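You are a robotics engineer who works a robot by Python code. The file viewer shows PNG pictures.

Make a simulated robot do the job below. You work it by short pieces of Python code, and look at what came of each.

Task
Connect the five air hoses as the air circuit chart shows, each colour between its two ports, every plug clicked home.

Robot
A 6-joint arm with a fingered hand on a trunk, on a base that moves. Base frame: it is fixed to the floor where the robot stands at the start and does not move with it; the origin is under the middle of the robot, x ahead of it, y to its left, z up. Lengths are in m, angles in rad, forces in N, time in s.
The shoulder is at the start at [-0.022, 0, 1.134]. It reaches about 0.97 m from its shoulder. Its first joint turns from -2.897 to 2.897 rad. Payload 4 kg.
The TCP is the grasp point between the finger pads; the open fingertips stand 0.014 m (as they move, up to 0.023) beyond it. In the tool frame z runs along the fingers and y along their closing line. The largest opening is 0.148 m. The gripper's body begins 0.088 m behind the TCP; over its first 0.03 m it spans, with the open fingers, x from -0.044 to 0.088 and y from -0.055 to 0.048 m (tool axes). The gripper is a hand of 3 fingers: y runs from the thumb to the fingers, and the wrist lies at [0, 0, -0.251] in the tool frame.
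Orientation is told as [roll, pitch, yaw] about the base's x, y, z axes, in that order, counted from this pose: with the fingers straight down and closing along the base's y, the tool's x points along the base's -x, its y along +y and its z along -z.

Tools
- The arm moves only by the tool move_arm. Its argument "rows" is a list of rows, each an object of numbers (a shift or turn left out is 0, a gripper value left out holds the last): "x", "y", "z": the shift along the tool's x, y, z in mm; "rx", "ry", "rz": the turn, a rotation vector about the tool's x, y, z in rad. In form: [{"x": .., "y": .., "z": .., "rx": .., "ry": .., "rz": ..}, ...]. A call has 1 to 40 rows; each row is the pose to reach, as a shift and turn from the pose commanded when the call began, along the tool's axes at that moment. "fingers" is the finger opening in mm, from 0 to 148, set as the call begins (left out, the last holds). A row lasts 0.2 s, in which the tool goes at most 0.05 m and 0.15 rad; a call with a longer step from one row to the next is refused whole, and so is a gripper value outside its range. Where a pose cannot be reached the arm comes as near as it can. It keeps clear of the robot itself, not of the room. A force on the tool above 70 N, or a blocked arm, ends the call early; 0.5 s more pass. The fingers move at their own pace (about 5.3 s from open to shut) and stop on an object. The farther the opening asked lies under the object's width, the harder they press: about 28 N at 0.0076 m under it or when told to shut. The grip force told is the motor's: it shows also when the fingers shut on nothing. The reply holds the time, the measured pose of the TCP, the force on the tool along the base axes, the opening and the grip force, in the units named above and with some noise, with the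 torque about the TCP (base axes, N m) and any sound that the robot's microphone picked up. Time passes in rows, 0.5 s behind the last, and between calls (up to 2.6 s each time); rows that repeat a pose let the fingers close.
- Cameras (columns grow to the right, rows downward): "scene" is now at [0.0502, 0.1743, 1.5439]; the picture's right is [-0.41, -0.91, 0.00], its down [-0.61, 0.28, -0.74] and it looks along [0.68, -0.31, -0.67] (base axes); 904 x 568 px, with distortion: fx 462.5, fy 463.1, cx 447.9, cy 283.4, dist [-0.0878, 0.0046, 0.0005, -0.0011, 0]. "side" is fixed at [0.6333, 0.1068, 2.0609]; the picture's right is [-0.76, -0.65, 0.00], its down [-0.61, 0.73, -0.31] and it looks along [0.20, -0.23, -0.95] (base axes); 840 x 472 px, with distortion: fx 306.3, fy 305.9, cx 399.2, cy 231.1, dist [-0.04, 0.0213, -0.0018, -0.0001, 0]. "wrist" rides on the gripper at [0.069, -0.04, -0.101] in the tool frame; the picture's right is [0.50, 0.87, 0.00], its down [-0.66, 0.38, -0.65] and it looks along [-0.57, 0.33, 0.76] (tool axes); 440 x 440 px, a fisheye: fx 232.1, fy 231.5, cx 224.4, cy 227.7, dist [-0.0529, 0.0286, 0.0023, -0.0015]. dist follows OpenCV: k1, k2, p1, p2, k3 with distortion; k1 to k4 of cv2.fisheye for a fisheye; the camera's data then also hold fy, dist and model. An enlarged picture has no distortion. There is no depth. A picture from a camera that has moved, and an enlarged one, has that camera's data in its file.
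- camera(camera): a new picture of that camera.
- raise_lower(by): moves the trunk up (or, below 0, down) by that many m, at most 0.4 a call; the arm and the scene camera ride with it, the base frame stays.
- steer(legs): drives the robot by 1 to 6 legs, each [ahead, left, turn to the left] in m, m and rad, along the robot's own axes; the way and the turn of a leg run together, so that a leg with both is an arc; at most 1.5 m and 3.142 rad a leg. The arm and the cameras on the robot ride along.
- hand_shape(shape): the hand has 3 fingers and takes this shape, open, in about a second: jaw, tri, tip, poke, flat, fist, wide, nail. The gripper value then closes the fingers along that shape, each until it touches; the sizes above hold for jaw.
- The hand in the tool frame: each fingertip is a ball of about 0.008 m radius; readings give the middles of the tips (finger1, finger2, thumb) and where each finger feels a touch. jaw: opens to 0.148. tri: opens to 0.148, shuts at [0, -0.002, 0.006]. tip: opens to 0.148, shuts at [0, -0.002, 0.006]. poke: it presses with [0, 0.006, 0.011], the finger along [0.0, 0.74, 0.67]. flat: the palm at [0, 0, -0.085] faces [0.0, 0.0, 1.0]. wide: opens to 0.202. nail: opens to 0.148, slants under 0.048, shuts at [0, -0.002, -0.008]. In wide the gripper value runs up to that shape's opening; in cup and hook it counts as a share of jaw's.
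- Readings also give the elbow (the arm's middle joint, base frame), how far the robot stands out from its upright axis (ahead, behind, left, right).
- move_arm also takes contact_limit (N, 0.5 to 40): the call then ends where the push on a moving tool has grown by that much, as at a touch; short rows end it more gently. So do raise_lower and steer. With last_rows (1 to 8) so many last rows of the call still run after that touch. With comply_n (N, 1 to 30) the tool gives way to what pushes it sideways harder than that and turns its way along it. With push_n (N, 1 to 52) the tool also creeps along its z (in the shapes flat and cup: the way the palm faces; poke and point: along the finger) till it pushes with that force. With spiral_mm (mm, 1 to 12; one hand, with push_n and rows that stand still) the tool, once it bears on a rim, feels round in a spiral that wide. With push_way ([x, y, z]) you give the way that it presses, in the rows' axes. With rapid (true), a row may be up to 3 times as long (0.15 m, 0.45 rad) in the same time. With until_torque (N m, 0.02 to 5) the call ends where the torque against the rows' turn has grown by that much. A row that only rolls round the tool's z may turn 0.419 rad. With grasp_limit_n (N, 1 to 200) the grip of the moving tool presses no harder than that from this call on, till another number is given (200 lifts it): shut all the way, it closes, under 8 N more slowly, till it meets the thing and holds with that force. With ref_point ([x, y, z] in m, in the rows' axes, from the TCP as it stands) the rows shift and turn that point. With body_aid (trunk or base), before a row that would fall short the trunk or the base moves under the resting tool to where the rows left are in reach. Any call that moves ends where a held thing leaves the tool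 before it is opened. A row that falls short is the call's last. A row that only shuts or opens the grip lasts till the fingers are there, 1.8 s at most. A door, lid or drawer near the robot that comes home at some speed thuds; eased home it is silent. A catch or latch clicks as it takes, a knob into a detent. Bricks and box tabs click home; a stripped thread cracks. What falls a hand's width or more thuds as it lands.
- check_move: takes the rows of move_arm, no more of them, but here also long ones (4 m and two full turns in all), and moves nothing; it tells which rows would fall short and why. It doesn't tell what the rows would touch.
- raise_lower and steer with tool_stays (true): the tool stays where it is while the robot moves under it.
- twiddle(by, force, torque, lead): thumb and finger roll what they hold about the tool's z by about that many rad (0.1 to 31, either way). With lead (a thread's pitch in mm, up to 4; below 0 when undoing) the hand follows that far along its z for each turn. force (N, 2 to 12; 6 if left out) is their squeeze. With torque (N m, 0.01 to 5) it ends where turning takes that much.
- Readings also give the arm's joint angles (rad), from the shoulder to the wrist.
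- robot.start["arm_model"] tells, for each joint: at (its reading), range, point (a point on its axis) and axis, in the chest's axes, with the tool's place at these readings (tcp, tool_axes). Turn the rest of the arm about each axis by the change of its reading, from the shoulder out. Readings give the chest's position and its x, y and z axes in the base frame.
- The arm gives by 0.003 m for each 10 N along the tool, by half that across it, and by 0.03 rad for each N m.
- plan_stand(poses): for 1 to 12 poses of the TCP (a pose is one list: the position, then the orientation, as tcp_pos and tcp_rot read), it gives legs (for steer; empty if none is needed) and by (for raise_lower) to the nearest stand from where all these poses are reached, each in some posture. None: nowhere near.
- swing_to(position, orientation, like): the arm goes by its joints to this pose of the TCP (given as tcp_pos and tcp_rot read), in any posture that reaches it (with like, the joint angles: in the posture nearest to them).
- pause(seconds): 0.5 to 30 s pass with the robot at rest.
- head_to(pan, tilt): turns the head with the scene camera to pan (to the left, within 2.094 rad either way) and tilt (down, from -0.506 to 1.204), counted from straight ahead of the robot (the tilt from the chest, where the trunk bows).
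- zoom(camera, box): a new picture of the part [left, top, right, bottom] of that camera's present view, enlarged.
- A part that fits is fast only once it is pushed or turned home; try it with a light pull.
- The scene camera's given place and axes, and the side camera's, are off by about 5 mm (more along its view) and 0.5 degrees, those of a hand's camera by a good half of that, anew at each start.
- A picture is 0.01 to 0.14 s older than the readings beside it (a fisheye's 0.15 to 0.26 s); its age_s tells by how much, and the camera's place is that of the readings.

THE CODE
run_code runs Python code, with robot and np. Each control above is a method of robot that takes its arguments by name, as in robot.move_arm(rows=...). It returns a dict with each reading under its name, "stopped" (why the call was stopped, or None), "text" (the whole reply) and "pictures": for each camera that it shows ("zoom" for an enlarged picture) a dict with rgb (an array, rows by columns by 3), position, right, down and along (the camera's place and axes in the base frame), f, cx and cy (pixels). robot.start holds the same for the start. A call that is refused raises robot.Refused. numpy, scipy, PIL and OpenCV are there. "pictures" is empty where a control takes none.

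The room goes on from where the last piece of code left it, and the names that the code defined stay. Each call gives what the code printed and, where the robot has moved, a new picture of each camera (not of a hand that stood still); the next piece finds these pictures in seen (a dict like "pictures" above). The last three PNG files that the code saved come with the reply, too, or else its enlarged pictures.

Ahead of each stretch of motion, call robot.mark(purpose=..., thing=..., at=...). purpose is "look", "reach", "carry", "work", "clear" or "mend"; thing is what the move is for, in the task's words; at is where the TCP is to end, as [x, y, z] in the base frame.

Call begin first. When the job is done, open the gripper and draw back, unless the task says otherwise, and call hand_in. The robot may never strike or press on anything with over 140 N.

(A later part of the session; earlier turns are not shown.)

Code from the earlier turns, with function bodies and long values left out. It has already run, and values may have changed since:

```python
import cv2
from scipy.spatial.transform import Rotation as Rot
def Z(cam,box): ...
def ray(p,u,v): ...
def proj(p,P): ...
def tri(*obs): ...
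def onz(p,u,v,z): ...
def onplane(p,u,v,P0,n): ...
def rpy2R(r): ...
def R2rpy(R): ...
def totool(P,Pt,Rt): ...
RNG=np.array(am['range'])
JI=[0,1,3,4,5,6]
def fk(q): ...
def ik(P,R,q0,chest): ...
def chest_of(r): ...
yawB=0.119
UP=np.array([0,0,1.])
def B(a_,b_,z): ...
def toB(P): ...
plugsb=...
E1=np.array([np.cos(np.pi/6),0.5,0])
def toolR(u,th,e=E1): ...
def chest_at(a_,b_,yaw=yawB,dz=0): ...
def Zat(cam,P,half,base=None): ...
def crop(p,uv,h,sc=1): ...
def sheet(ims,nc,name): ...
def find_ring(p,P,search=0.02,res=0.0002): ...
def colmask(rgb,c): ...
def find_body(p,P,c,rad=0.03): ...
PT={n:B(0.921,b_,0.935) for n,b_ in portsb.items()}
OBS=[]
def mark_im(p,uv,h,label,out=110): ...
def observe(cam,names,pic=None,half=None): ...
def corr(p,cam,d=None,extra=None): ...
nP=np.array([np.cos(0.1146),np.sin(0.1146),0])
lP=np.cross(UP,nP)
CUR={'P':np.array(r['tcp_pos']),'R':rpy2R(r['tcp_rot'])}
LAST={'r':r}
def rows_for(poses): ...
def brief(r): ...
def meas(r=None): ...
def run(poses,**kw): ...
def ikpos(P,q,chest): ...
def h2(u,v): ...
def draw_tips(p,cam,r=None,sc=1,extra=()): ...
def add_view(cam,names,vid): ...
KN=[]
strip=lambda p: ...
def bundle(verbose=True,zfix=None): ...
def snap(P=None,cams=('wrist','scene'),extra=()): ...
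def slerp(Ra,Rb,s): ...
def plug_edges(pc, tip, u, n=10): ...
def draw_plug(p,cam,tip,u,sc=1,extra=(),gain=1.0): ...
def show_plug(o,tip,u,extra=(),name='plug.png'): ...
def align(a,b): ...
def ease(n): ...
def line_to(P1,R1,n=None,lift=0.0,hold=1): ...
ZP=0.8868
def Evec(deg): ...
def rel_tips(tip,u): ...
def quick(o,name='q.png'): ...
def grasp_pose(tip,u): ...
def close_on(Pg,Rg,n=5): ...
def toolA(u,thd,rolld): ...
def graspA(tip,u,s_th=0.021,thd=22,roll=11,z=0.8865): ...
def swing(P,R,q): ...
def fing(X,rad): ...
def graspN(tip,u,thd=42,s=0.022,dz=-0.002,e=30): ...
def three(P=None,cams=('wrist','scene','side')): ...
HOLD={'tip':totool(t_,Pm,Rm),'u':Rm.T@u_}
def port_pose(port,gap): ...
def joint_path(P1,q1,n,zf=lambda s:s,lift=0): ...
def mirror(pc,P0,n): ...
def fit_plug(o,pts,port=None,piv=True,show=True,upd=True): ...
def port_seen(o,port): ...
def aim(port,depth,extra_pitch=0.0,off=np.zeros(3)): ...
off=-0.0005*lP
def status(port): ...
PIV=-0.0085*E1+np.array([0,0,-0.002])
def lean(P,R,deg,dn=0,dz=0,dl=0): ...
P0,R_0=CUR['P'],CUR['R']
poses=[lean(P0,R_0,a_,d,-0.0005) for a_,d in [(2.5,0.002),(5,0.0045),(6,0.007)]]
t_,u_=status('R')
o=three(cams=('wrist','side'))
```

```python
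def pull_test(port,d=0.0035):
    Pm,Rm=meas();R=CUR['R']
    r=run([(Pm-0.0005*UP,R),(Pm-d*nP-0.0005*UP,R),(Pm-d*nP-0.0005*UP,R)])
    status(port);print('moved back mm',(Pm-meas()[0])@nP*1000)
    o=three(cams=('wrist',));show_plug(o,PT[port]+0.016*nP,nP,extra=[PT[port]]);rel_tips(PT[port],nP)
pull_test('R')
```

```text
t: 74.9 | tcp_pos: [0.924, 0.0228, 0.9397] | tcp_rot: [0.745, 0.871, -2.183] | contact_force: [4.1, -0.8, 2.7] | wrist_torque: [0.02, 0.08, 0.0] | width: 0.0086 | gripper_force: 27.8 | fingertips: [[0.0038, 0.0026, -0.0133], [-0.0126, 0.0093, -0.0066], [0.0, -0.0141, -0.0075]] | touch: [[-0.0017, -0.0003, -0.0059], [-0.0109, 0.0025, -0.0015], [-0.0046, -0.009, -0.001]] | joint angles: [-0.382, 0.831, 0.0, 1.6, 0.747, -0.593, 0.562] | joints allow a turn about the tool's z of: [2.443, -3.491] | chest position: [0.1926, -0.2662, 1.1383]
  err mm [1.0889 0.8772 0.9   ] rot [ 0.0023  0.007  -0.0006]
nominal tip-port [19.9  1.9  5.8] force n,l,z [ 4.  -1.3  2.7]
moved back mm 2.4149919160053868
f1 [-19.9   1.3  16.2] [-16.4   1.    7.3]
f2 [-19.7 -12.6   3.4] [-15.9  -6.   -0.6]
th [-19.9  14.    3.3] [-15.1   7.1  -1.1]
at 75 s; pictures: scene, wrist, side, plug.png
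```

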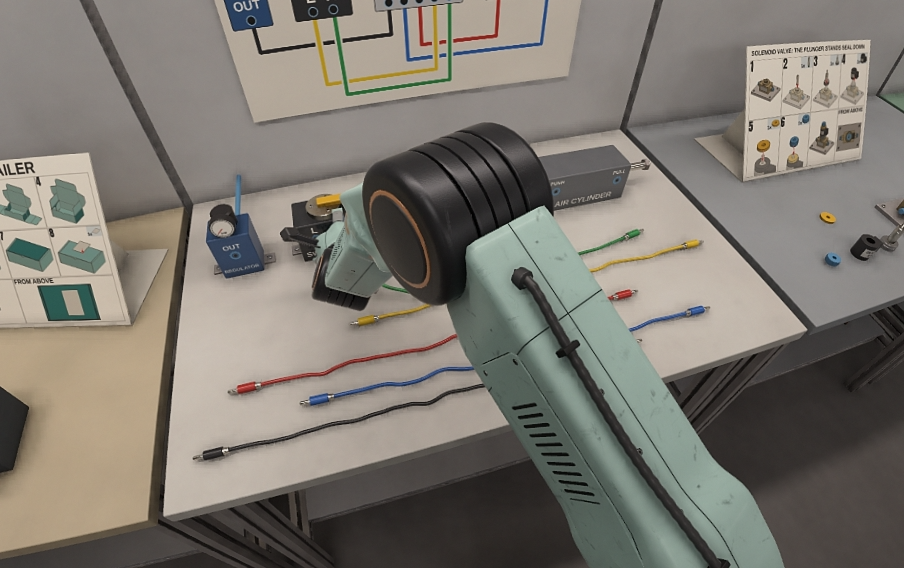

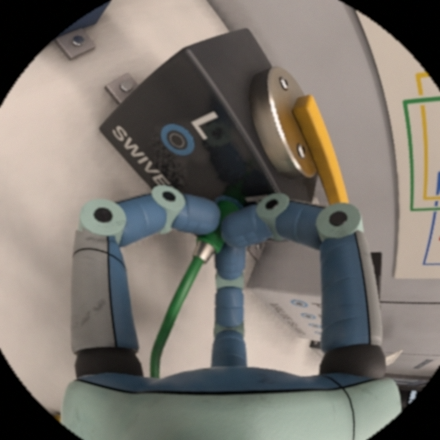

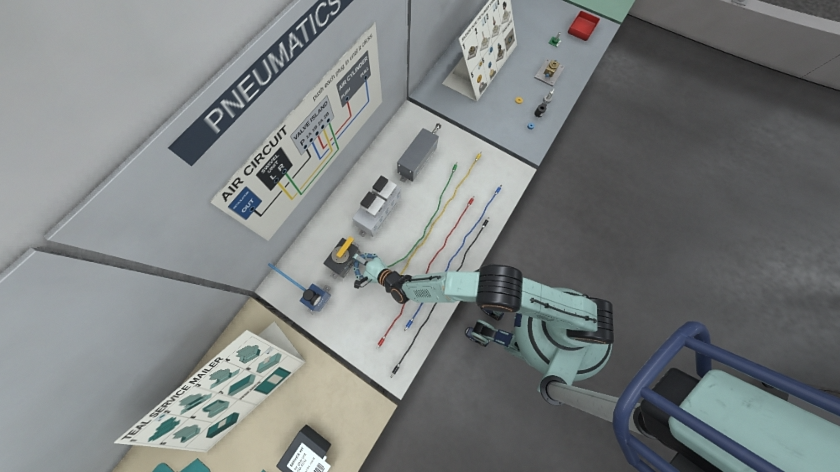

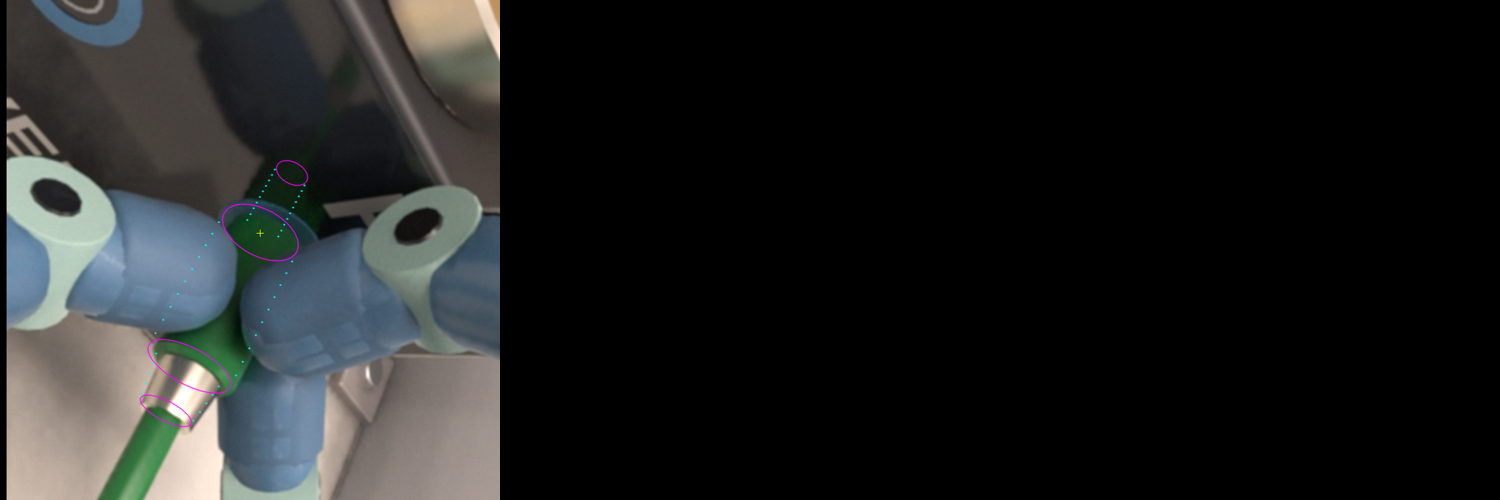

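```python
def body_contour(p,P,c,rad=0.035):
    uv=proj(p,P);sc=p['f']/((P-p['position'])@p['along'])
    m=colmask(cv2.GaussianBlur(p['rgb'],(0,0),0.7),c).astype(np.uint8)
    k1=max(3,int(sc*0.002)|1); m=cv2.morphologyEx(m,cv2.MORPH_CLOSE,cv2.getStructuringElement(cv2.MORPH_ELLIPSE,(k1,k1)))
    k=max(3,int(sc*0.010)|1); m=cv2.morphologyEx(m,cv2.MORPH_OPEN,cv2.getStructuringElement(cv2.MORPH_ELLIPSE,(k,k)))
    cs,_=cv2.findContours(m,cv2.RETR_EXTERNAL,cv2.CHAIN_APPROX_NONE);best=None
    for cn in cs:
        h=cv2.convexHull(cn);M=cv2.moments(h)
        if M['m00']/sc**2*1e6<120:continue
        cc=np.array([M['m10'],M['m01']])/M['m00'];d=np.linalg.norm(cc-uv)
        if d<rad*sc and (best is None or d<best[0]):best=(d,cc,h[:,0].astype(float),sc,k)
    return best
def locate(c,guess,udir,cams=('scene','side'),rad=0.04,z=None):
    z=ZP if z is None else z
    guess=np.array(guess,float);guess[2]=z;o={};data=[]
    for cam in cams:
        o[cam]=Zat(cam,guess,{'scene':75,'side':65,'wrist':80}[cam]);pc=corr(o[cam],cam);b_=body_contour(pc,guess,c,rad)
        if b_ is None: print(cam,'no body');continue
        data.append((cam,pc,b_))
    an=np.linspace(0,2*np.pi,24,endpoint=False);D=np.stack([np.cos(np.linspace(0,2*np.pi,72,endpoint=False)),np.sin(np.linspace(0,2*np.pi,72,endpoint=False))],1)
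    outs=[]
    for cam,pc,(d,cc,h,sc,k) in data:
        C=onz(pc,*cc,z);sup=((h-cc)@D.T).max(0);best=None;y0=np.arctan2(udir[1],udir[0])
        def cost(yw):
            u=np.array([np.cos(yw),np.sin(yw),0]);l_=np.cross(UP,u);ring=0.007*(np.cos(an)[:,None]*l_+np.sin(an)[:,None]*UP)
            uv=proj(pc,np.r_[C+0.014*u+ring,C-0.014*u+ring])-cc
            n=int(np.abs(uv).max())+5;im=np.zeros((2*n+1,2*n+1),np.uint8)
            cv2.fillConvexPoly(im,cv2.convexHull(np.round((uv+n)*16).astype(np.int32)),1,8,4)
            im=cv2.morphologyEx(im,cv2.MORPH_OPEN,cv2.getStructuringElement(cv2.MORPH_ELLIPSE,(k,k)))
            ys,xs=np.nonzero(im)
            if len(xs)==0:return 1e9
            e_=((np.stack([xs,ys],1)-n)@D.T).max(0)-sup
            return np.std(e_)/sc*1000
        ys_=y0+np.radians(np.arange(-80,81,4));cs=[cost(y) for y in ys_];y1=ys_[np.argmin(cs)]
        ys_=y1+np.radians(np.arange(-6,6.1,1));cs=np.array([cost(y) for y in ys_]);pf=np.polyfit(ys_-y1,cs**2,2);y2=y1+np.clip(-pf[1]/2/pf[0],-0.1,0.1)
        outs.append((C,y2,cs.min()));print(cam,toB(C),'dir deg',round(np.degrees(y2-yawB),1),'fit mm',round(cs.min(),2))
    w_=np.array([1/(x[2]**2+0.02) for x in outs]);w_/=w_.sum()
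    C=sum(x[0]*w for x,w in zip(outs,w_));yw=sum(x[1]*w for x,w in zip(outs,w_));u=np.array([np.cos(yw),np.sin(yw),0])
    show_plug(o,C+0.03*u,u,name='loc.png')
    return C+0.03*u,u
def from_px(cam,u_,v_): return onz(corr(seen[cam],cam),u_,v_,ZP)
tip,u=locate('g',from_px('scene',632,233),-lP)
Pg,Rg=graspN(tip,u,s=0.023)
ch=chest_of(LAST['r']);print(ik(Pg,Rg,[0.3,1,0,1.1,2.2,-0.9,-0.3],ch))
print(ik(PT['2B']-0.04*nP,toolR(nP,np.radians(54)),[0.19,0.7,0,1.7,-0.4,-0.45,1.3],ch))
```

```text
scene [ 0.8114 -0.6594  0.8868] dir deg -77.8 fit mm 1.16
side [ 0.8108 -0.658   0.8868] dir deg -80.1 fit mm 0.85
(array([ 0.3375,  0.9491,  0.    ,  1.2505,  2.1207, -0.7006, -0.2667]), np.float64(4.8173729629984754e-05))
(array([ 0.2011,  0.7034,  0.    ,  1.791 , -0.4085, -0.443 ,  1.3249]), np.float64(1.2774786303024888e-05))
at 75 s; pictures: loc.png
```

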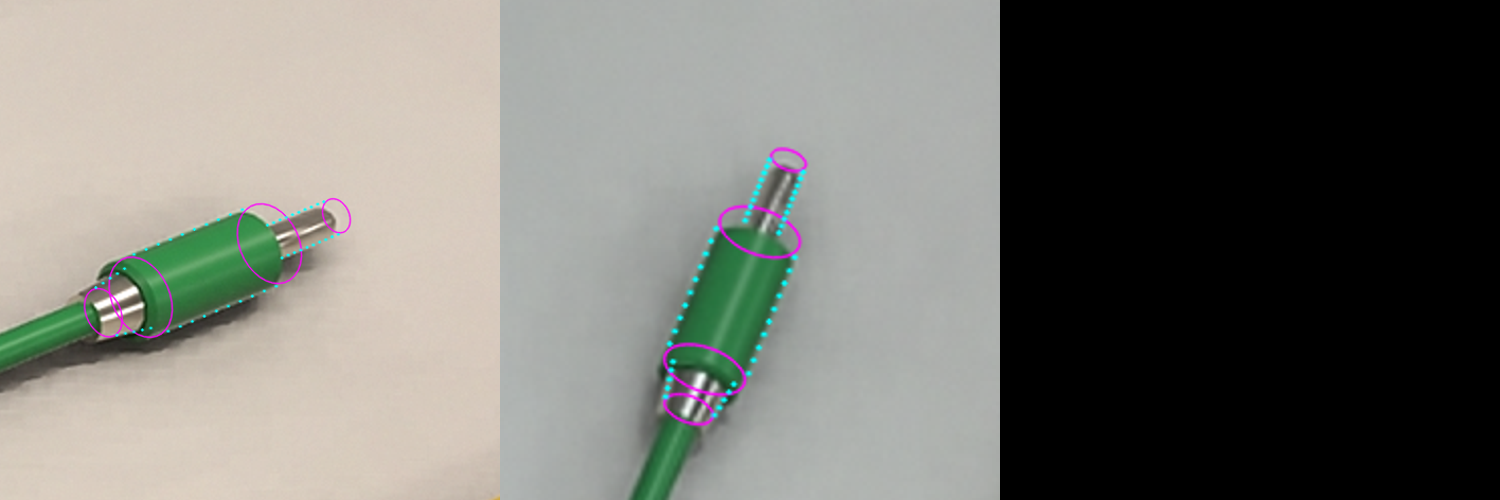

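```python
def locate(c,guess,udir,cams=('scene','side'),rad=0.04,z=None):
    z=ZP if z is None else z
    guess=np.array(guess,float);guess[2]=z;o={};outs=[]
    an=np.linspace(0,2*np.pi,24,endpoint=False);a72=np.linspace(0,2*np.pi,72,endpoint=False);D=np.stack([np.cos(a72),np.sin(a72)],1)
    for cam in cams:
        o[cam]=Zat(cam,guess,{'scene':75,'side':65,'wrist':80}[cam]);pc=corr(o[cam],cam);b_=body_contour(pc,guess,c,rad)
        if b_ is None: print(cam,'no body');continue
        d,cc,h,sc,k=b_
        C=onz(pc,*cc,z);sup=((h-cc)@D.T).max(0);y0=np.arctan2(udir[1],udir[0])
        def model(yw):
            u=np.array([np.cos(yw),np.sin(yw),0]);l_=np.cross(UP,u);ring=np.cos(an)[:,None]*l_+np.sin(an)[:,None]*UP
            n=int(0.035*sc);im=np.zeros((2*n+1,2*n+1),np.uint8)
            def fill(s0,r0,s1,r1,v): cv2.fillConvexPoly(im,cv2.convexHull(np.round((proj(pc,np.r_[C+s0*u+r0*ring,C+s1*u+r1*ring])-cc+n)*16).astype(np.int32)),v,8,4)
            fill(0.014,0.007,-0.014,0.007,1);vw=(pc['position']-C)@u
            if vw<-0.014: fill(-0.014,0.0055,-0.022,0.0042,0)
            elif vw>0.014: fill(0.014,0.003,0.03,0.003,0)
            im=cv2.morphologyEx(im,cv2.MORPH_OPEN,cv2.getStructuringElement(cv2.MORPH_ELLIPSE,(k,k)))
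            ys,xs=np.nonzero(im)
            if len(xs)<5:return 9,np.zeros(2)
            hh=cv2.convexHull(np.stack([xs,ys],1).astype(np.int32));M=cv2.moments(hh);c2=np.array([M['m10'],M['m01']])/M['m00']
            return np.std(((hh[:,0]-c2)@D.T).max(0)-sup)/sc*1000,c2-n
        ys_=y0+np.radians(np.arange(-80,81,4));cs=[model(y)[0] for y in ys_];y1=ys_[np.argmin(cs)]
        ys_=y1+np.radians(np.arange(-8,8.1,1));cs=np.array([model(y)[0] for y in ys_]);pf=np.polyfit(ys_-y1,cs**2,2);y2=y1+np.clip(-pf[1]/2/pf[0],-0.1,0.1)
        C=onz(pc,*(cc-model(y2)[1]),z)
        outs.append((C,y2,cs.min()));print(cam,toB(C),'dir deg',round(np.degrees(y2-yawB),1),'fit mm',round(cs.min(),2))
    w_=np.array([1/(x[2]**2+0.03) for x in outs]);w_/=w_.sum()
    C=sum(x[0]*w for x,w in zip(outs,w_));yw=sum(x[1]*w for x,w in zip(outs,w_));u=np.array([np.cos(yw),np.sin(yw),0])
    show_plug(o,C+0.03*u,u,name='loc.png')
    return C+0.03*u,u
tip,u=locate('g',from_px('scene',632,233),-lP)
def trace(poses):
    ch=chest_of(LAST['r']);q=np.array(LAST['r']['joint angles']);Q=[];E=[]
    for P,R in poses:
        q,er=ik(P,R,q,ch);Q.append(q);E.append(er)
    Q=np.array(Q);dq=np.abs(np.diff(np.r_[[LAST['r']['joint angles']],Q],axis=0)).max(0)
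    ok=max(E)<1e-3 and (Q[:,JI]>RNG[JI,0]+0.05).all() and (Q[:,JI]<RNG[JI,1]-0.05).all()
    pp=[(CUR['P'],CUR['R'])]+list(poses)
    st_=max(np.linalg.norm(a[0]-b[0]) for a,b in zip(pp,pp[1:]));an_=max(np.linalg.norm(Rot.from_matrix(a[1].T@b[1]).as_rotvec()) for a,b in zip(pp,pp[1:]))
    print('rows',len(poses),'ok',ok,'q end',Q[-1].round(2),'max dq',dq.round(2),'q5',Q[:,5].min().round(2),Q[:,5].max().round(2),'step',round(st_,3),round(an_,3))
    return ok and st_<0.05 and an_<0.15
from scipy.interpolate import PchipInterpolator
def yp(R):
    # plug heading and slant of a hand pose built by toolR
    z=R[:,2];return np.arctan2(z[1],z[0]),np.arccos(-z[2])
def mkR(yw,sl): return toolR([np.cos(yw),np.sin(yw),0],sl)
def smooth(wps,vmax=0.04,wmax=0.125,start=None):
    # wps: list of (P,R); a flowing path through them
    wps=[start or (CUR['P'],CUR['R'])]+list(wps);X=[]
    for P,R in wps:
        yw,sl=yp(R);X.append(np.r_[P,yw,sl,Rot.from_matrix(mkR(yw,sl).T@R).as_rotvec()[2]])
    X=np.array(X);X[:,3]=np.unwrap(X[:,3]);dX=np.diff(X,axis=0)
    seg=np.maximum.reduce([np.linalg.norm(dX[:,:3],axis=1)/vmax,np.linalg.norm(dX[:,3:],axis=1)/wmax,np.sqrt(np.linalg.norm(dX[:,:3],axis=1)/0.008)+0.01])
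    t=np.r_[0,np.cumsum(seg)];f=PchipInterpolator(t,X);tt=np.linspace(0,t[-1],600);Y=f(tt);dY=np.diff(Y,axis=0)
    c=np.r_[0,np.cumsum(np.maximum.reduce([np.linalg.norm(dY[:,:3],axis=1)/vmax,np.linalg.norm(dY[:,3:],axis=1)/wmax,0.8*np.diff(tt)]))]
    n=int(np.ceil(c[-1]));Y=f(np.interp(np.linspace(0,c[-1],n+1)[1:],c,tt))
    return [(y[:3],mkR(y[3],y[4])@Rot.from_rotvec([0,0,y[5]]).as_matrix()) for y in Y]
Pg,Rg=graspN(tip,u,s=0.023)
def release_path(Pg,Rg,hover=0.022,zt=1.0):
    P0,R_0=meas()[0],CUR['R'];y0,s0=yp(R_0);y1,s1=yp(Rg)
    a_=[(P0-0.001*nP,R_0),(P0-0.003*nP,R_0),(P0-0.006*nP+0.002*UP,R_0)]
    Pu=P0-0.03*nP;Pu[2]=zt-0.012
    Pm_=(Pu+Pg)/2;Pm_[2]=zt
    return a_+smooth([(Pu,mkR(y0+0.04*(y1-y0),s0)),(Pm_,mkR(y0+0.55*(y1-y0),np.radians(56))),(Pg+0.055*UP,mkR(y0+0.97*(y1-y0),s1+0.02)),(Pg+hover*UP,Rg)],start=a_[-1])
poses=release_path(Pg,Rg);trace(poses)
```

```text
scene [ 0.8106 -0.6545  0.8868] dir deg -80.8 fit mm 0.14
side [ 0.8102 -0.6544  0.8868] dir deg -80.6 fit mm 0.26
rows 23 ok True q end [ 0.33  0.91  0.    1.25  2.16 -0.74 -0.29] max dq [0.06 0.08 0.   0.09 0.11 0.03 0.09] q5 -0.74 -0.61 step 0.039 0.098
at 75 s; pictures: loc.png
```

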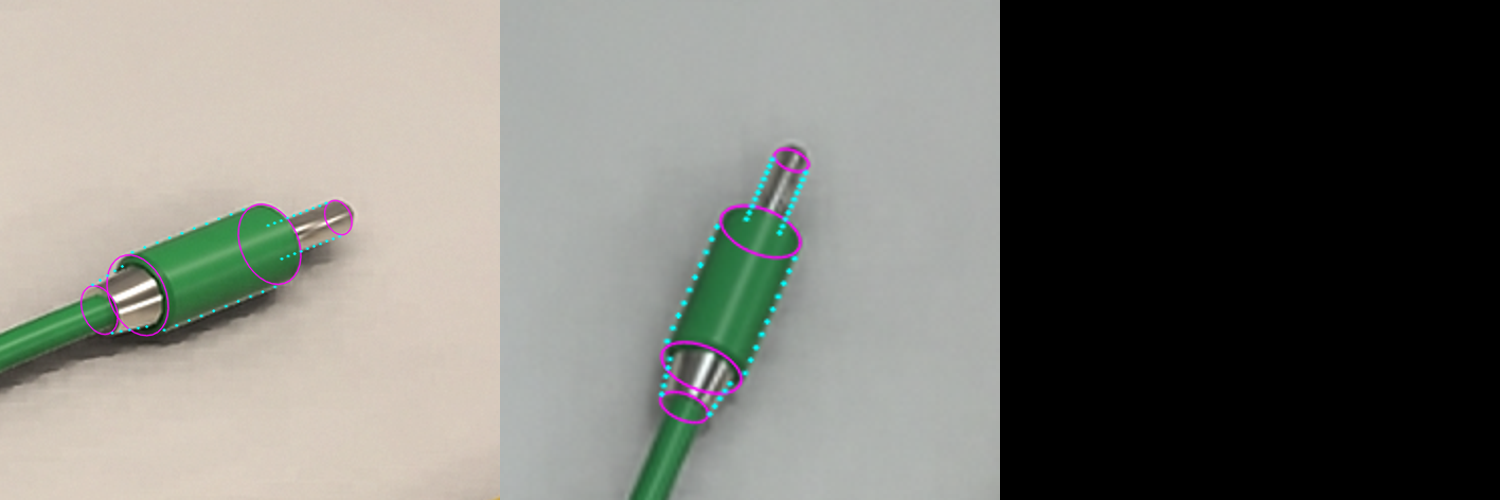

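```python
def go_grasp(tip,u,thing,zt=1.0,s=0.023):
    global Pg,Rg,o
    Pg,Rg=graspN(tip,u,s=s)
    poses=release_path(Pg,Rg,zt=zt)+[(Pg+h*UP,Rg) for h in (0.013,0.007,0.003,0.001,0)]
    assert trace(poses)
    robot.mark(purpose='clear',thing=thing[0],at=poses[5][0].tolist())
    r=run(poses[:6],fingers=24)
    assert not r['stopped']
    robot.mark(purpose='reach',thing=thing[1],at=Pg.tolist())
    r=run(poses[6:])
    rel_tips(tip,u);o=three();show_plug(o,tip,u)
    return r
r=go_grasp(tip,u,('green hose','green hose'))
```

```text
rows 28 ok True q end [ 0.33  0.95  0.    1.24  2.13 -0.73 -0.26] max dq [0.06 0.08 0.   0.09 0.11 0.03 0.09] q5 -0.74 -0.61 step 0.039 0.098
t: 76.6 | tcp_pos: [0.8928, 0.0077, 0.9929] | tcp_rot: [0.749, 0.868, -2.281] | contact_force: [0.3, 0.2, 1.0] | wrist_torque: [-0.04, 0.01, -0.02] | width: 0.0239 | gripper_force: 0.1 | fingertips: [[0.0169, 0.0102, -0.0085], [-0.0182, 0.0099, -0.0079], [-0.0002, -0.019, -0.0082]] | joint angles: [-0.428, 0.688, 0.0, 1.717, 0.972, -0.649, 0.429] | joints allow a turn about the tool's z of: [2.618, -3.316] | chest position: [0.1922, -0.266, 1.1383]
  err mm [0.3616 1.6199 1.4411] rot [0.0005 0.003  0.0073]
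t: 81.0 | tcp_pos: [0.8833, -0.5523, 0.8922] | tcp_rot: [0.421, 0.613, 2.514] | contact_force: [-0.2, -0.2, 3.9] | wrist_torque: [0.12, -0.07, -0.02] | width: 0.0241 | gripper_force: 0.0 | fingertips: [[0.0169, 0.0086, -0.0084], [-0.017, 0.0101, -0.0081], [-0.0002, -0.019, -0.0082]] | touch: [-, -, [-0.0059, -0.0438, -0.0083]] | joint angles: [0.328, 0.953, 0.0, 1.232, 2.149, -0.731, -0.274] | joints allow a turn about the tool's z of: [3.142, -2.618] | chest position: [0.1913, -0.2656, 1.1388]
  err mm [0.8751 1.9526 2.3437] rot [0.0043 0.0032 0.0028]
f1 [-22.5   2.2  24.3] None
f2 [-43.6 -16.1   5. ] None
th [-43.8  17.5   5.1] [-56.9  36.1  -6.4]
at 81 s; pictures: scene, wrist, side, plug.png
```

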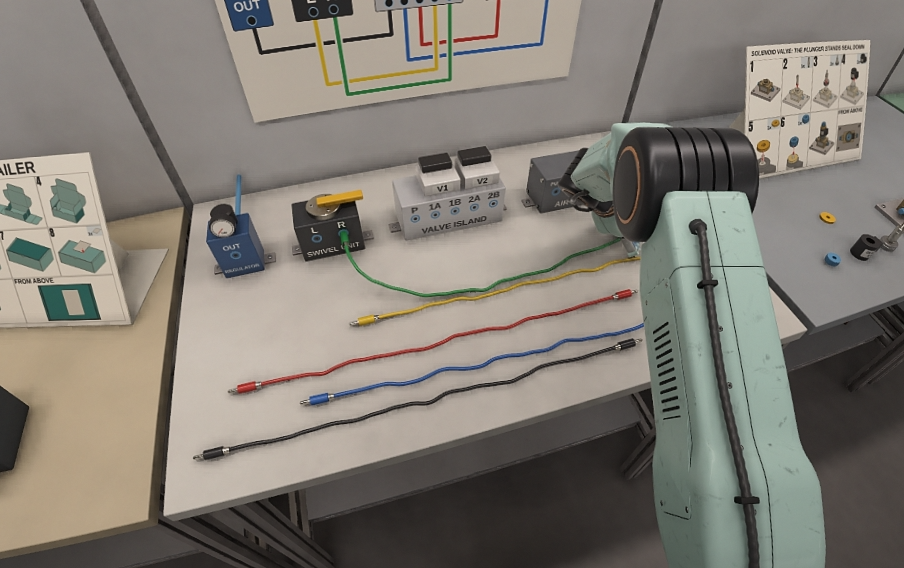

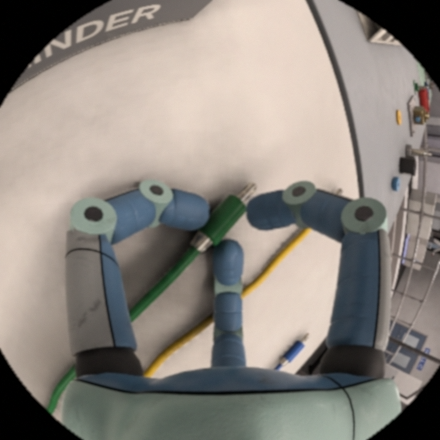

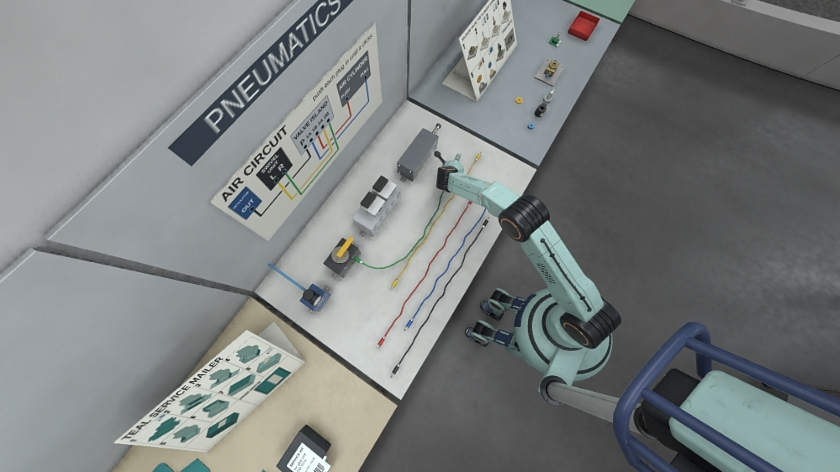

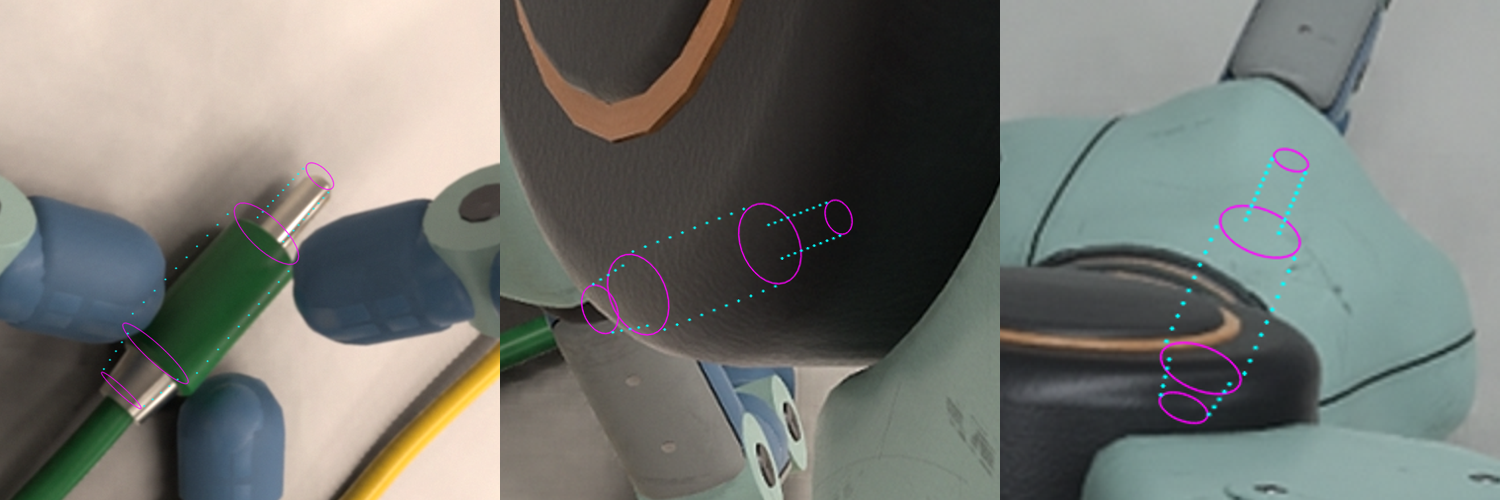

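```python
HOLD0={'tip':np.array([0.0133,0.0058,0.0264]),'u':np.array([0.53,0.265,0.805])};HOLD0['u']/=np.linalg.norm(HOLD0['u'])
def grip():
    r=run([(Pg-UP*h,Rg) for h in (0.002,0.003,0.0035,0.0035,0.0035,0.0035,0.0035,0.0035)],fingers=0,grasp_limit_n=7)
    rel_tips(tip,u);HOLD.update(HOLD0)
    tc=r.get('touch') or [None]*3
    return all(t is not None for t in tc) and r['gripper_force']>4 and all(np.hypot(*t[:2])<0.016 for t in tc)
def carry_path(port,mids,gap=0.012):
    HOLD.update(HOLD0)
    P1,R1=port_pose(port,gap);y0,s0=yp(Rg);y1,s1=yp(R1)
    a_=[(Pg+UP*h,Rg) for h in (-0.001,0.003,0.010)]
    wps=[(Pg+0.035*UP,Rg)]+[(B(*m[:3]),mkR(y0+m[3]*(y1-y0),np.radians(m[4]))) for m in mids]+[(P1-0.012*nP+0.003*UP,R1),(P1,R1)]
    return a_+smooth(wps,vmax=0.028,wmax=0.10,start=a_[-1])+[(P1,R1)]
def carry(port,poses,thing):
    global o
    robot.mark(purpose='carry',thing=thing,at=poses[-1][0].tolist())
    r=run(poses,grasp_limit_n=12)
    o=three();quick(o);return r
poses=carry_path('2B',[(0.835,-0.56,0.995,0.5,46),(0.86,-0.44,0.975,0.92,52)])
assert trace(poses)
ok=grip();print(ok)
if ok: r=carry('2B',poses,'green hose')
else: o=three();show_plug(o,tip,u)
```

```text
rows 23 ok True q end [ 0.19  0.69  0.    1.8  -0.33 -0.42  1.28] max dq [0.03 0.06 0.   0.08 0.44 0.07 0.37] q5 -0.75 -0.19 step 0.027 0.097
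t: 82.8 | tcp_pos: [0.8843, -0.5533, 0.8902] | tcp_rot: [0.421, 0.614, 2.514] | contact_force: [1.5, 1.0, 7.5] | mean force: [0.24, 0.93, 7.78] | wrist_torque: [0.11, -0.08, -0.04] | width: 0.0106 | gripper_force: 6.5 | fingertips: [[0.0071, 0.0035, -0.0104], [-0.0119, 0.0089, -0.0076], [-0.0003, -0.0143, -0.009]] | touch: [[0.0009, 0.0004, -0.0032], [-0.0104, 0.0017, -0.0008], [-0.0048, -0.01, -0.0003]] | joint angles: [0.328, 0.958, 0.0, 1.227, 2.15, -0.73, -0.272] | joints allow a turn about the tool's z of: [3.142, -2.618] | chest position: [0.191, -0.2654, 1.1388]
  err mm [1.7493 0.841  3.8437] rot [0.0037 0.0023 0.0028]
f1 [-30.9   2.4  16.4] [-31.2   2.    6.4]
f2 [-39.2 -11.8   5.2] [-36.4  -4.8  -1.4]
th [-41.4  14.1   5.2] [-36.9   8.1  -2.5]
True
t: 87.6 | tcp_pos: [0.9301, -0.2813, 0.9374] | tcp_rot: [0.583, 0.772, -2.3] | contact_force: [0.2, -0.8, -0.9] | wrist_torque: [0.0, -0.04, 0.0] | width: 0.0089 | gripper_force: 8.9 | fingertips: [[0.0073, 0.0042, -0.009], [-0.0123, 0.0078, -0.007], [-0.0003, -0.0143, -0.009]] | touch: [[0.0016, 0.0016, -0.0014], [-0.0099, 0.002, -0.0008], [-0.0044, -0.0095, -0.0007]] | joint angles: [0.188, 0.691, 0.0, 1.791, -0.347, -0.41, 1.306] | joints allow a turn about the tool's z of: [1.745, -4.189] | chest position: [0.1917, -0.2657, 1.1388]
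  err mm [ 2.87    0.1074 -0.4809] rot [ 0.0054  0.0079 -0.0001]
at 88 s; pictures: scene, wrist, side, w.png, s.png, sd.png
```

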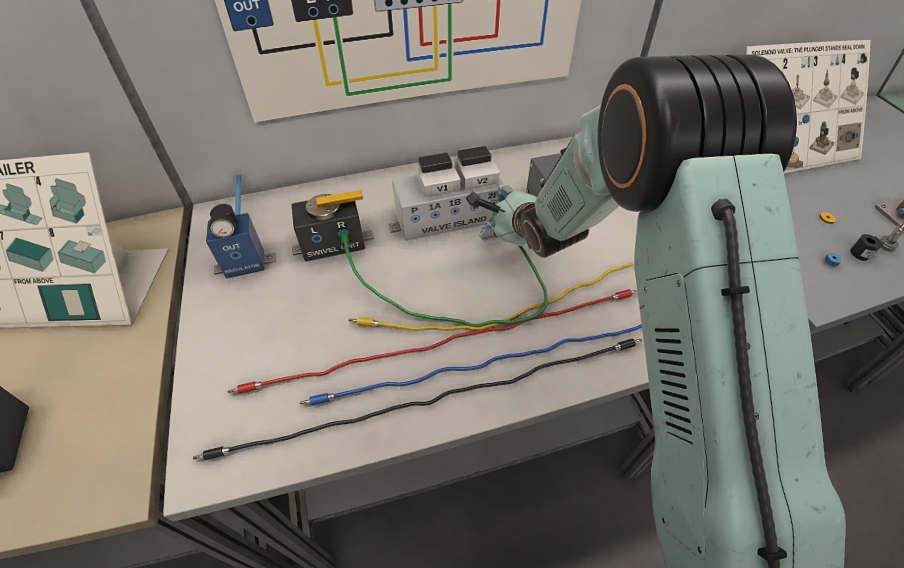

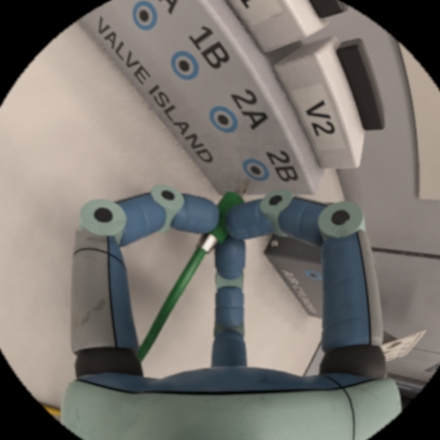

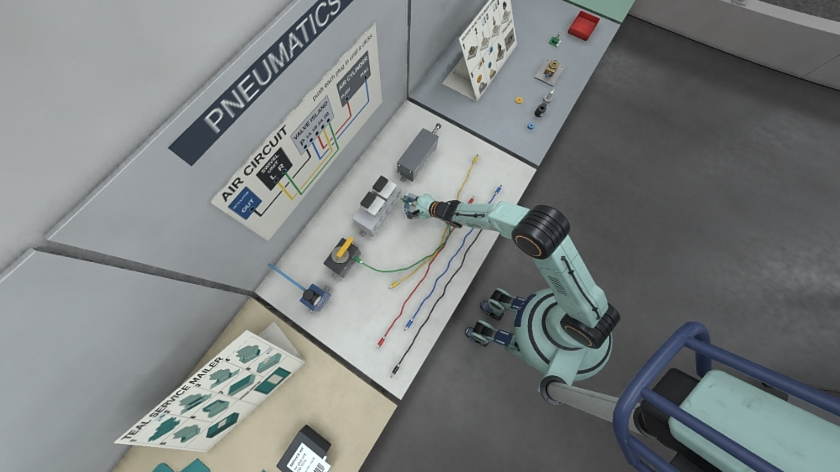

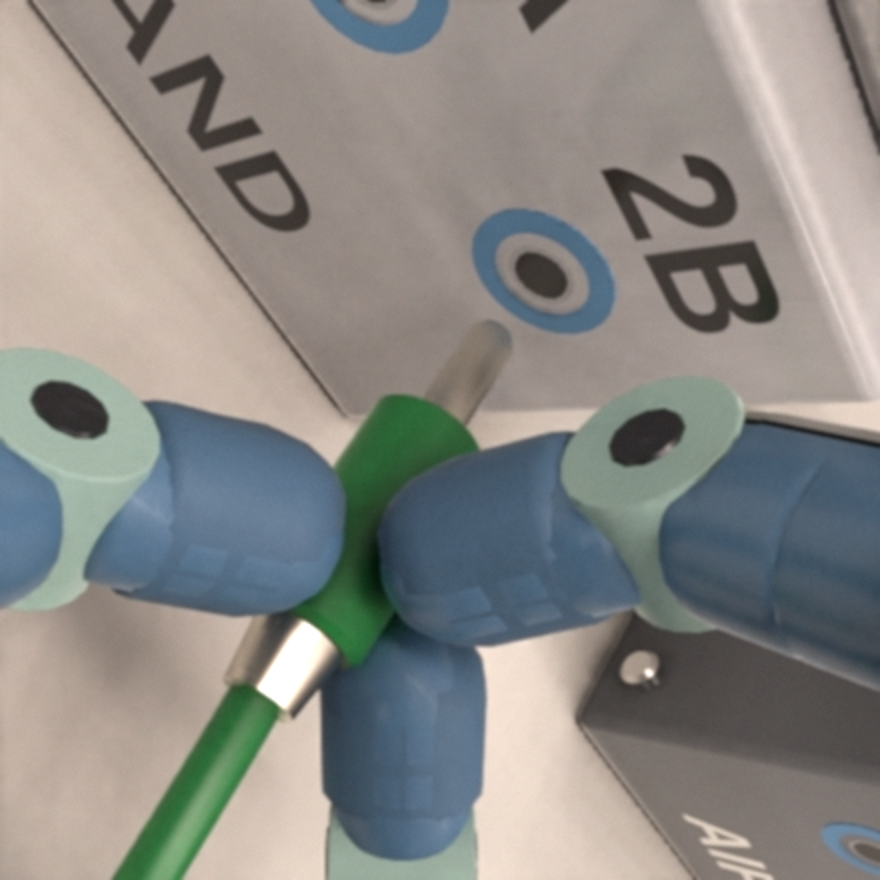

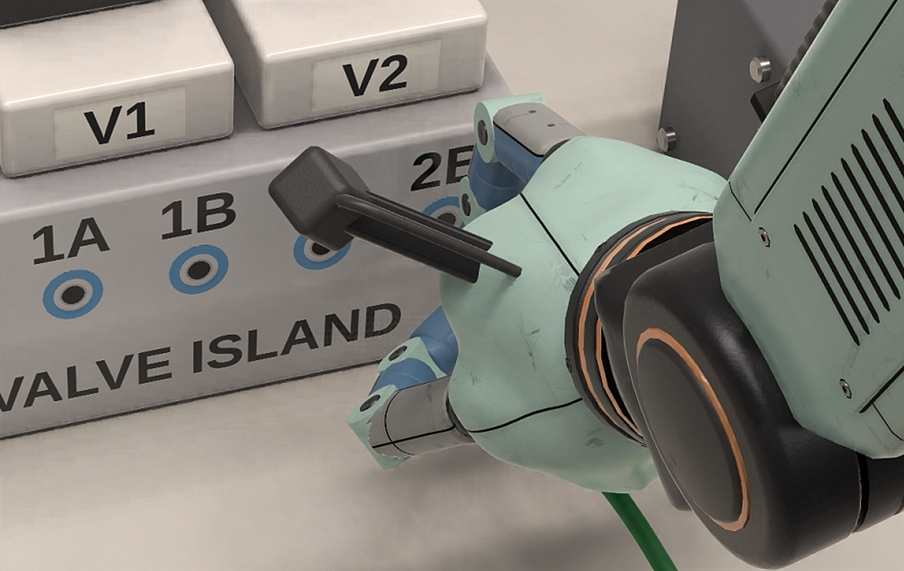

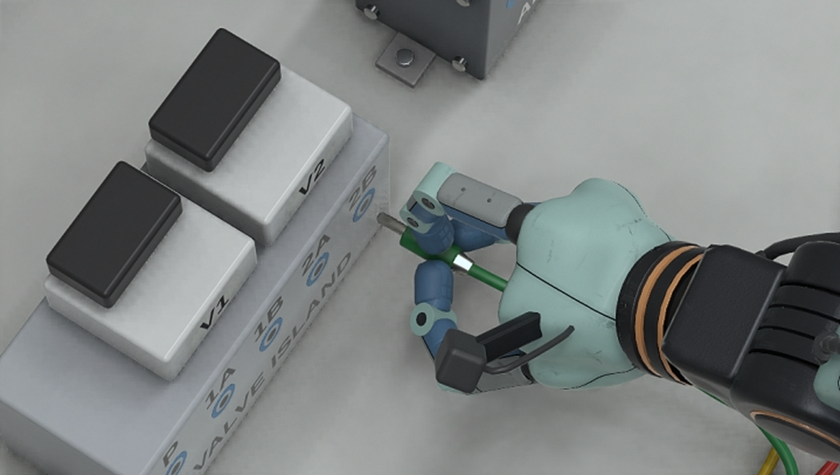

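```python
for ob in OBS:
    if ob['n'][-1]=='R' and ob['n'] in plugsb: ob['s']=0.0015
KN[:]=[k for k in KN if k['cam']=='wrist']
for k in KN:k['s']=0.003
ims=add_view('wrist',['2A','1B','2B'],5);bundle(['R','2A','2B','PULL'],zfix=ZP)
ps=port_seen(o,'2B')
t_,u_=fit_plug(o,{'wrist':{0:(495,331),52:(259,695)},'side':{0:(379,217),52:(471,267)}},'2B')
```

```text
scene [-0.0013 -0.0015  0.0019 -0.0008 -0.0115 -0.0058]
side [-0.0022 -0.0031 -0.0058 -0.0014 -0.0031  0.0043]
wrist [-0.0023 -0.0012  0.0029  0.0042 -0.0017 -0.0007]
('wrist', 1) [-0.0002 -0.0004  0.0001  0.0017 -0.0009 -0.0011]
('wrist', 2) [ 0.0001  0.0001 -0.0001 -0.0001  0.001   0.0007]
('wrist', 3) [ 0.      0.0001  0.     -0.0005 -0.0002  0.0002]
('wrist', 4) [-0.     -0.0003 -0.      0.0006 -0.0001 -0.0001]
('wrist', 5) [-0.      0.0003 -0.     -0.0005 -0.      0.    ]
2A [ 0.9299 -0.3489  0.9335] [0.7 0.5 0.6]
2B [ 0.9299 -0.3891  0.9335] [0.8 0.5 0.6]
PULL [ 0.9289 -0.6725  0.9335] [1.1 1.  0.7]
R [ 0.9307 -0.088   0.9334] [0.7 0.5 0.6]
rms mm 0.1960935472086021 [('wrist', None, [0.4, 1.7]), ('wrist', None, [-0.2, 1.3]), ('wrist', None, [0.7, 2.0])]
wrist ring q 0.98 offset (l,z) mm [0.8 0.3]
side ring q 0.82 offset (l,z) mm [-0.3 -0.4]
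tip [ 0.9198 -0.3878  0.9328] u [0.9997 0.0234 0.0061] cost 5.2 sd [ 0.3  0.3  0.4  8.4 11.4] offs [0.  0.  0.  0.8] | tool [13.6  4.3 26.4] [0.5526 0.2457 0.7964]
tip-port (n,l,z) mm [-10.1   1.2  -0.6] yaw,pitch deg [1.6 0.3]
f1 [-31.7  -1.2  16.9] [-29.5  -1.8   7.4]
f2 [-40.1 -13.5   3.5] [-35.3  -7.5  -0.8]
th [-40.5  11.7   4.4] [-35.    5.2  -1.6]
at 88 s; pictures: plug.png
```

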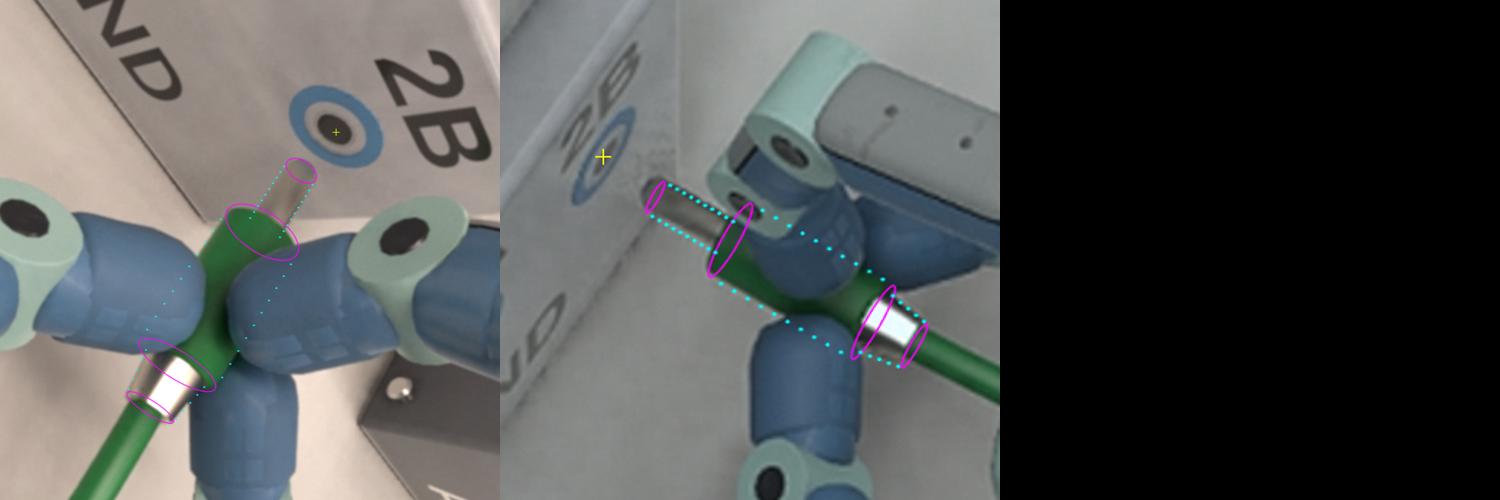

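```python
def insert(port,thing,off=np.zeros(3),depth=0.026):
    global o
    Pm,Rm=meas();dP=CUR['P']-Pm;dR=CUR['R']@Rm.T
    def A(d,ex=0.01):
        P,R=aim(port,d,ex,off);return P+dP,dR@R
    poses=[A(d) for d in (-0.006,-0.003,-0.001,0.001,0.0035,0.006)]
    robot.mark(purpose='work',thing=thing,at=A(0.016)[0].tolist())
    r=run(poses,contact_limit=5);t_,u_=status(port)
    if r['stopped'] or -np.array(r['contact_force'])@nP>3:
        o=three();show_plug(o,t_,u_,extra=[PT[port]]);return False
    P0,R_0=CUR['P'],CUR['R'];D=depth-0.006
    r=run([lean(P0,R_0,a_,d*D,-0.0005*d) for a_,d in [(0.5,0.04),(1.5,0.1),(3,0.22),(4.5,0.42),(6,0.62),(7.5,0.82),(8.5,1.0)]],grasp_limit_n=200)
    status(port)
    o=three(cams=('wrist','side'));show_plug(o,PT[port]+0.016*nP,nP,extra=[PT[port]],name='home.png')
    return 'snap' in r['text'] or 'click' in r['text']
def pull_test(port,d=0.0045):
    Pm,Rm=meas();R=CUR['R'];P=CUR['P']+nP*((Pm-CUR['P'])@nP)
    r=run([(P-0.001*nP,R),(P-d*nP,R),(P-d*nP,R)])
    status(port)
    o=three(cams=('wrist','side'));show_plug(o,PT[port]+0.016*nP,nP,extra=[PT[port]])
ok=insert('2B','green hose',off=0.6*(ps['wrist']-PT['2B']));print('click',ok)
if ok: pull_test('2B')
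```

```text
t: 89.3 | tcp_pos: [0.9422, -0.2791, 0.9386] | tcp_rot: [0.593, 0.777, -2.319] | contact_force: [-2.2, -0.6, -0.6] | wrist_torque: [0.01, 0.0, 0.03] | width: 0.009 | gripper_force: 12.1 | fingertips: [[0.0073, 0.0042, -0.009], [-0.0123, 0.0078, -0.007], [-0.0003, -0.0143, -0.009]] | touch: [[0.0018, 0.001, -0.0004], [-0.0087, 0.0019, -0.0013], [-0.0054, -0.0101, -0.0013]] | joint angles: [0.173, 0.71, 0.0, 1.744, -0.271, -0.386, 1.26] | joints allow a turn about the tool's z of: [1.745, -4.189] | chest position: [0.1912, -0.2658, 1.1388]
  err mm [-0.9276  0.8182  0.0142] rot [0.0035 0.0032 0.0017]
nominal tip-port [2.2 1.2 0.8] force n,l,z [-2.3 -0.3 -0.6]
t: 91.2 | tcp_pos: [0.9622, -0.276, 0.9425] | tcp_rot: [0.749, 0.878, -2.207] | contact_force: [-3.0, 0.7, 7.7] | wrist_torque: [0.01, 0.22, -0.07] | width: 0.0025 | gripper_force: 0.1 | fingertips: [[-0.0085, -0.0064, -0.0261], [-0.0013, 0.0051, -0.0127], [0.0, -0.007, -0.012]] | joint angles: [0.169, 0.77, 0.0, 1.728, -0.195, -0.569, 1.192] | joints allow a turn about the tool's z of: [1.745, -4.189] | chest position: [0.1915, -0.2655, 1.139]
  err mm [0.2131 1.6058 3.5   ] rot [-0.0033  0.005  -0.0013]
nominal tip-port [22.8  1.9  9.1] force n,l,z [-2.9  1.   7.7]
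click False
at 91 s; pictures: scene, wrist, side, home.png
```

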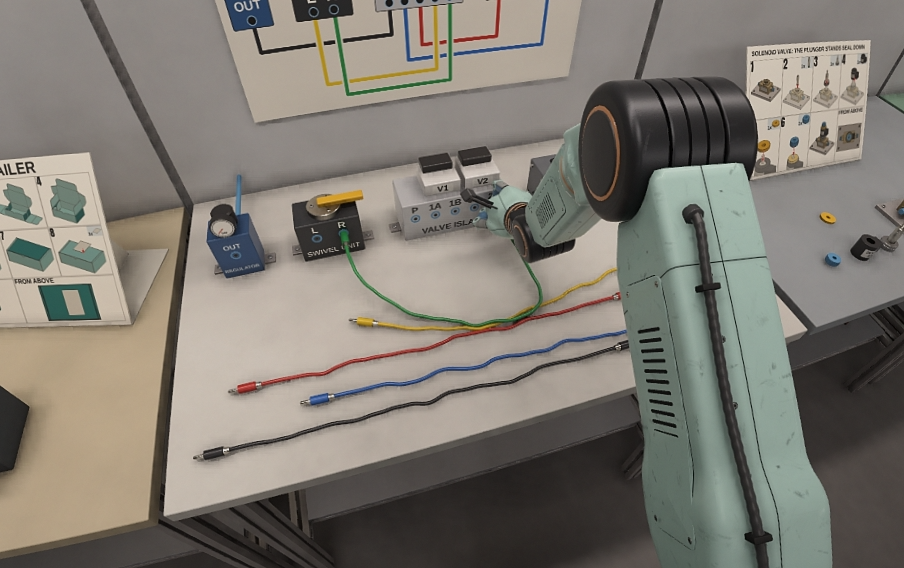

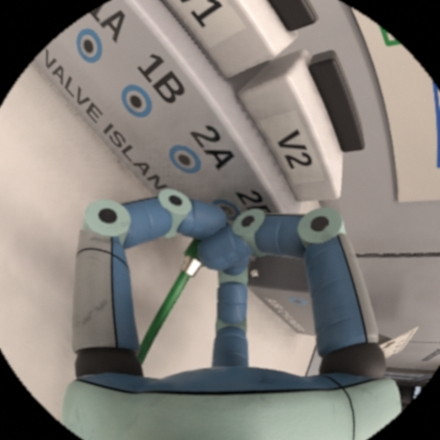

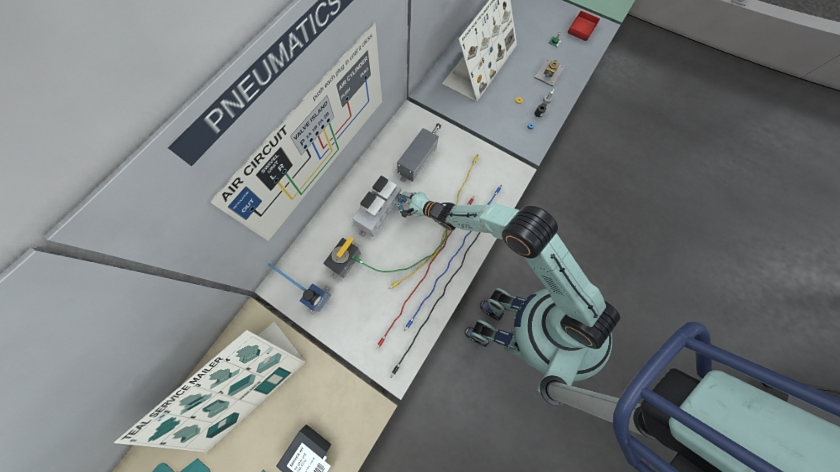

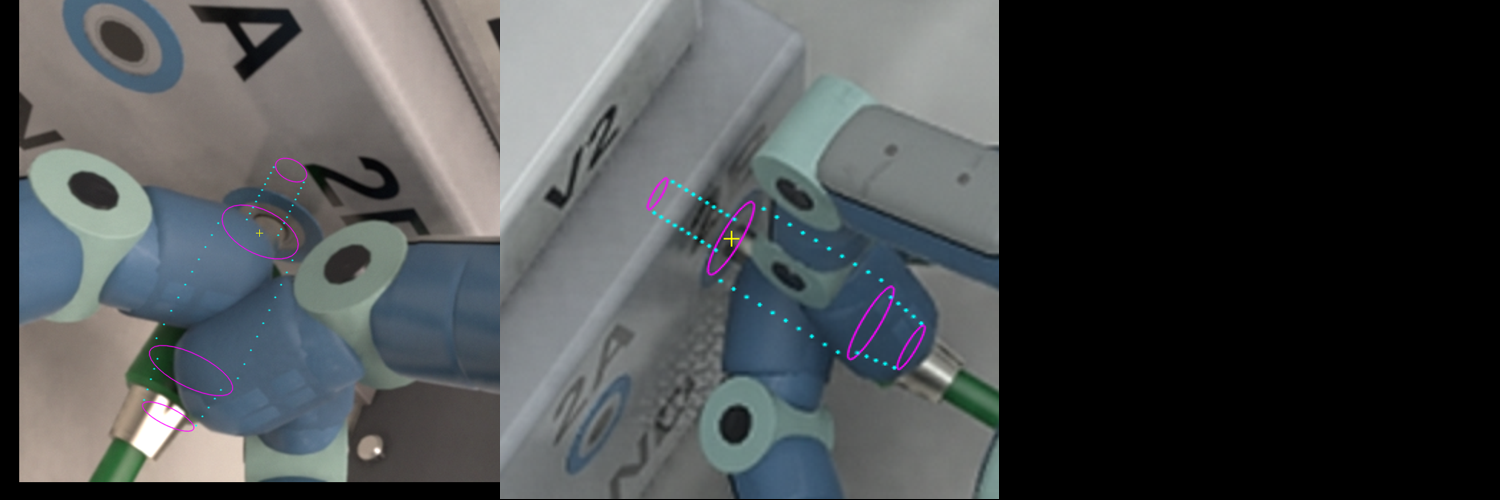

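```python
o={'wrist':Z('wrist',[150,160,300,310]),'side':Zat('side',PT['2B']-0.02*nP,35),'scene':Zat('scene',PT['2B']-0.02*nP,50)};quick(o);rel_tips(PT['2B'],nP)
```

```text
f1 [-35.1   3.8  11.9] None
f2 [-18.1  -3.7  16.2] None
th [-19.1   7.6  11.6] None
at 91 s; pictures: w.png, sd.png, s.png
```

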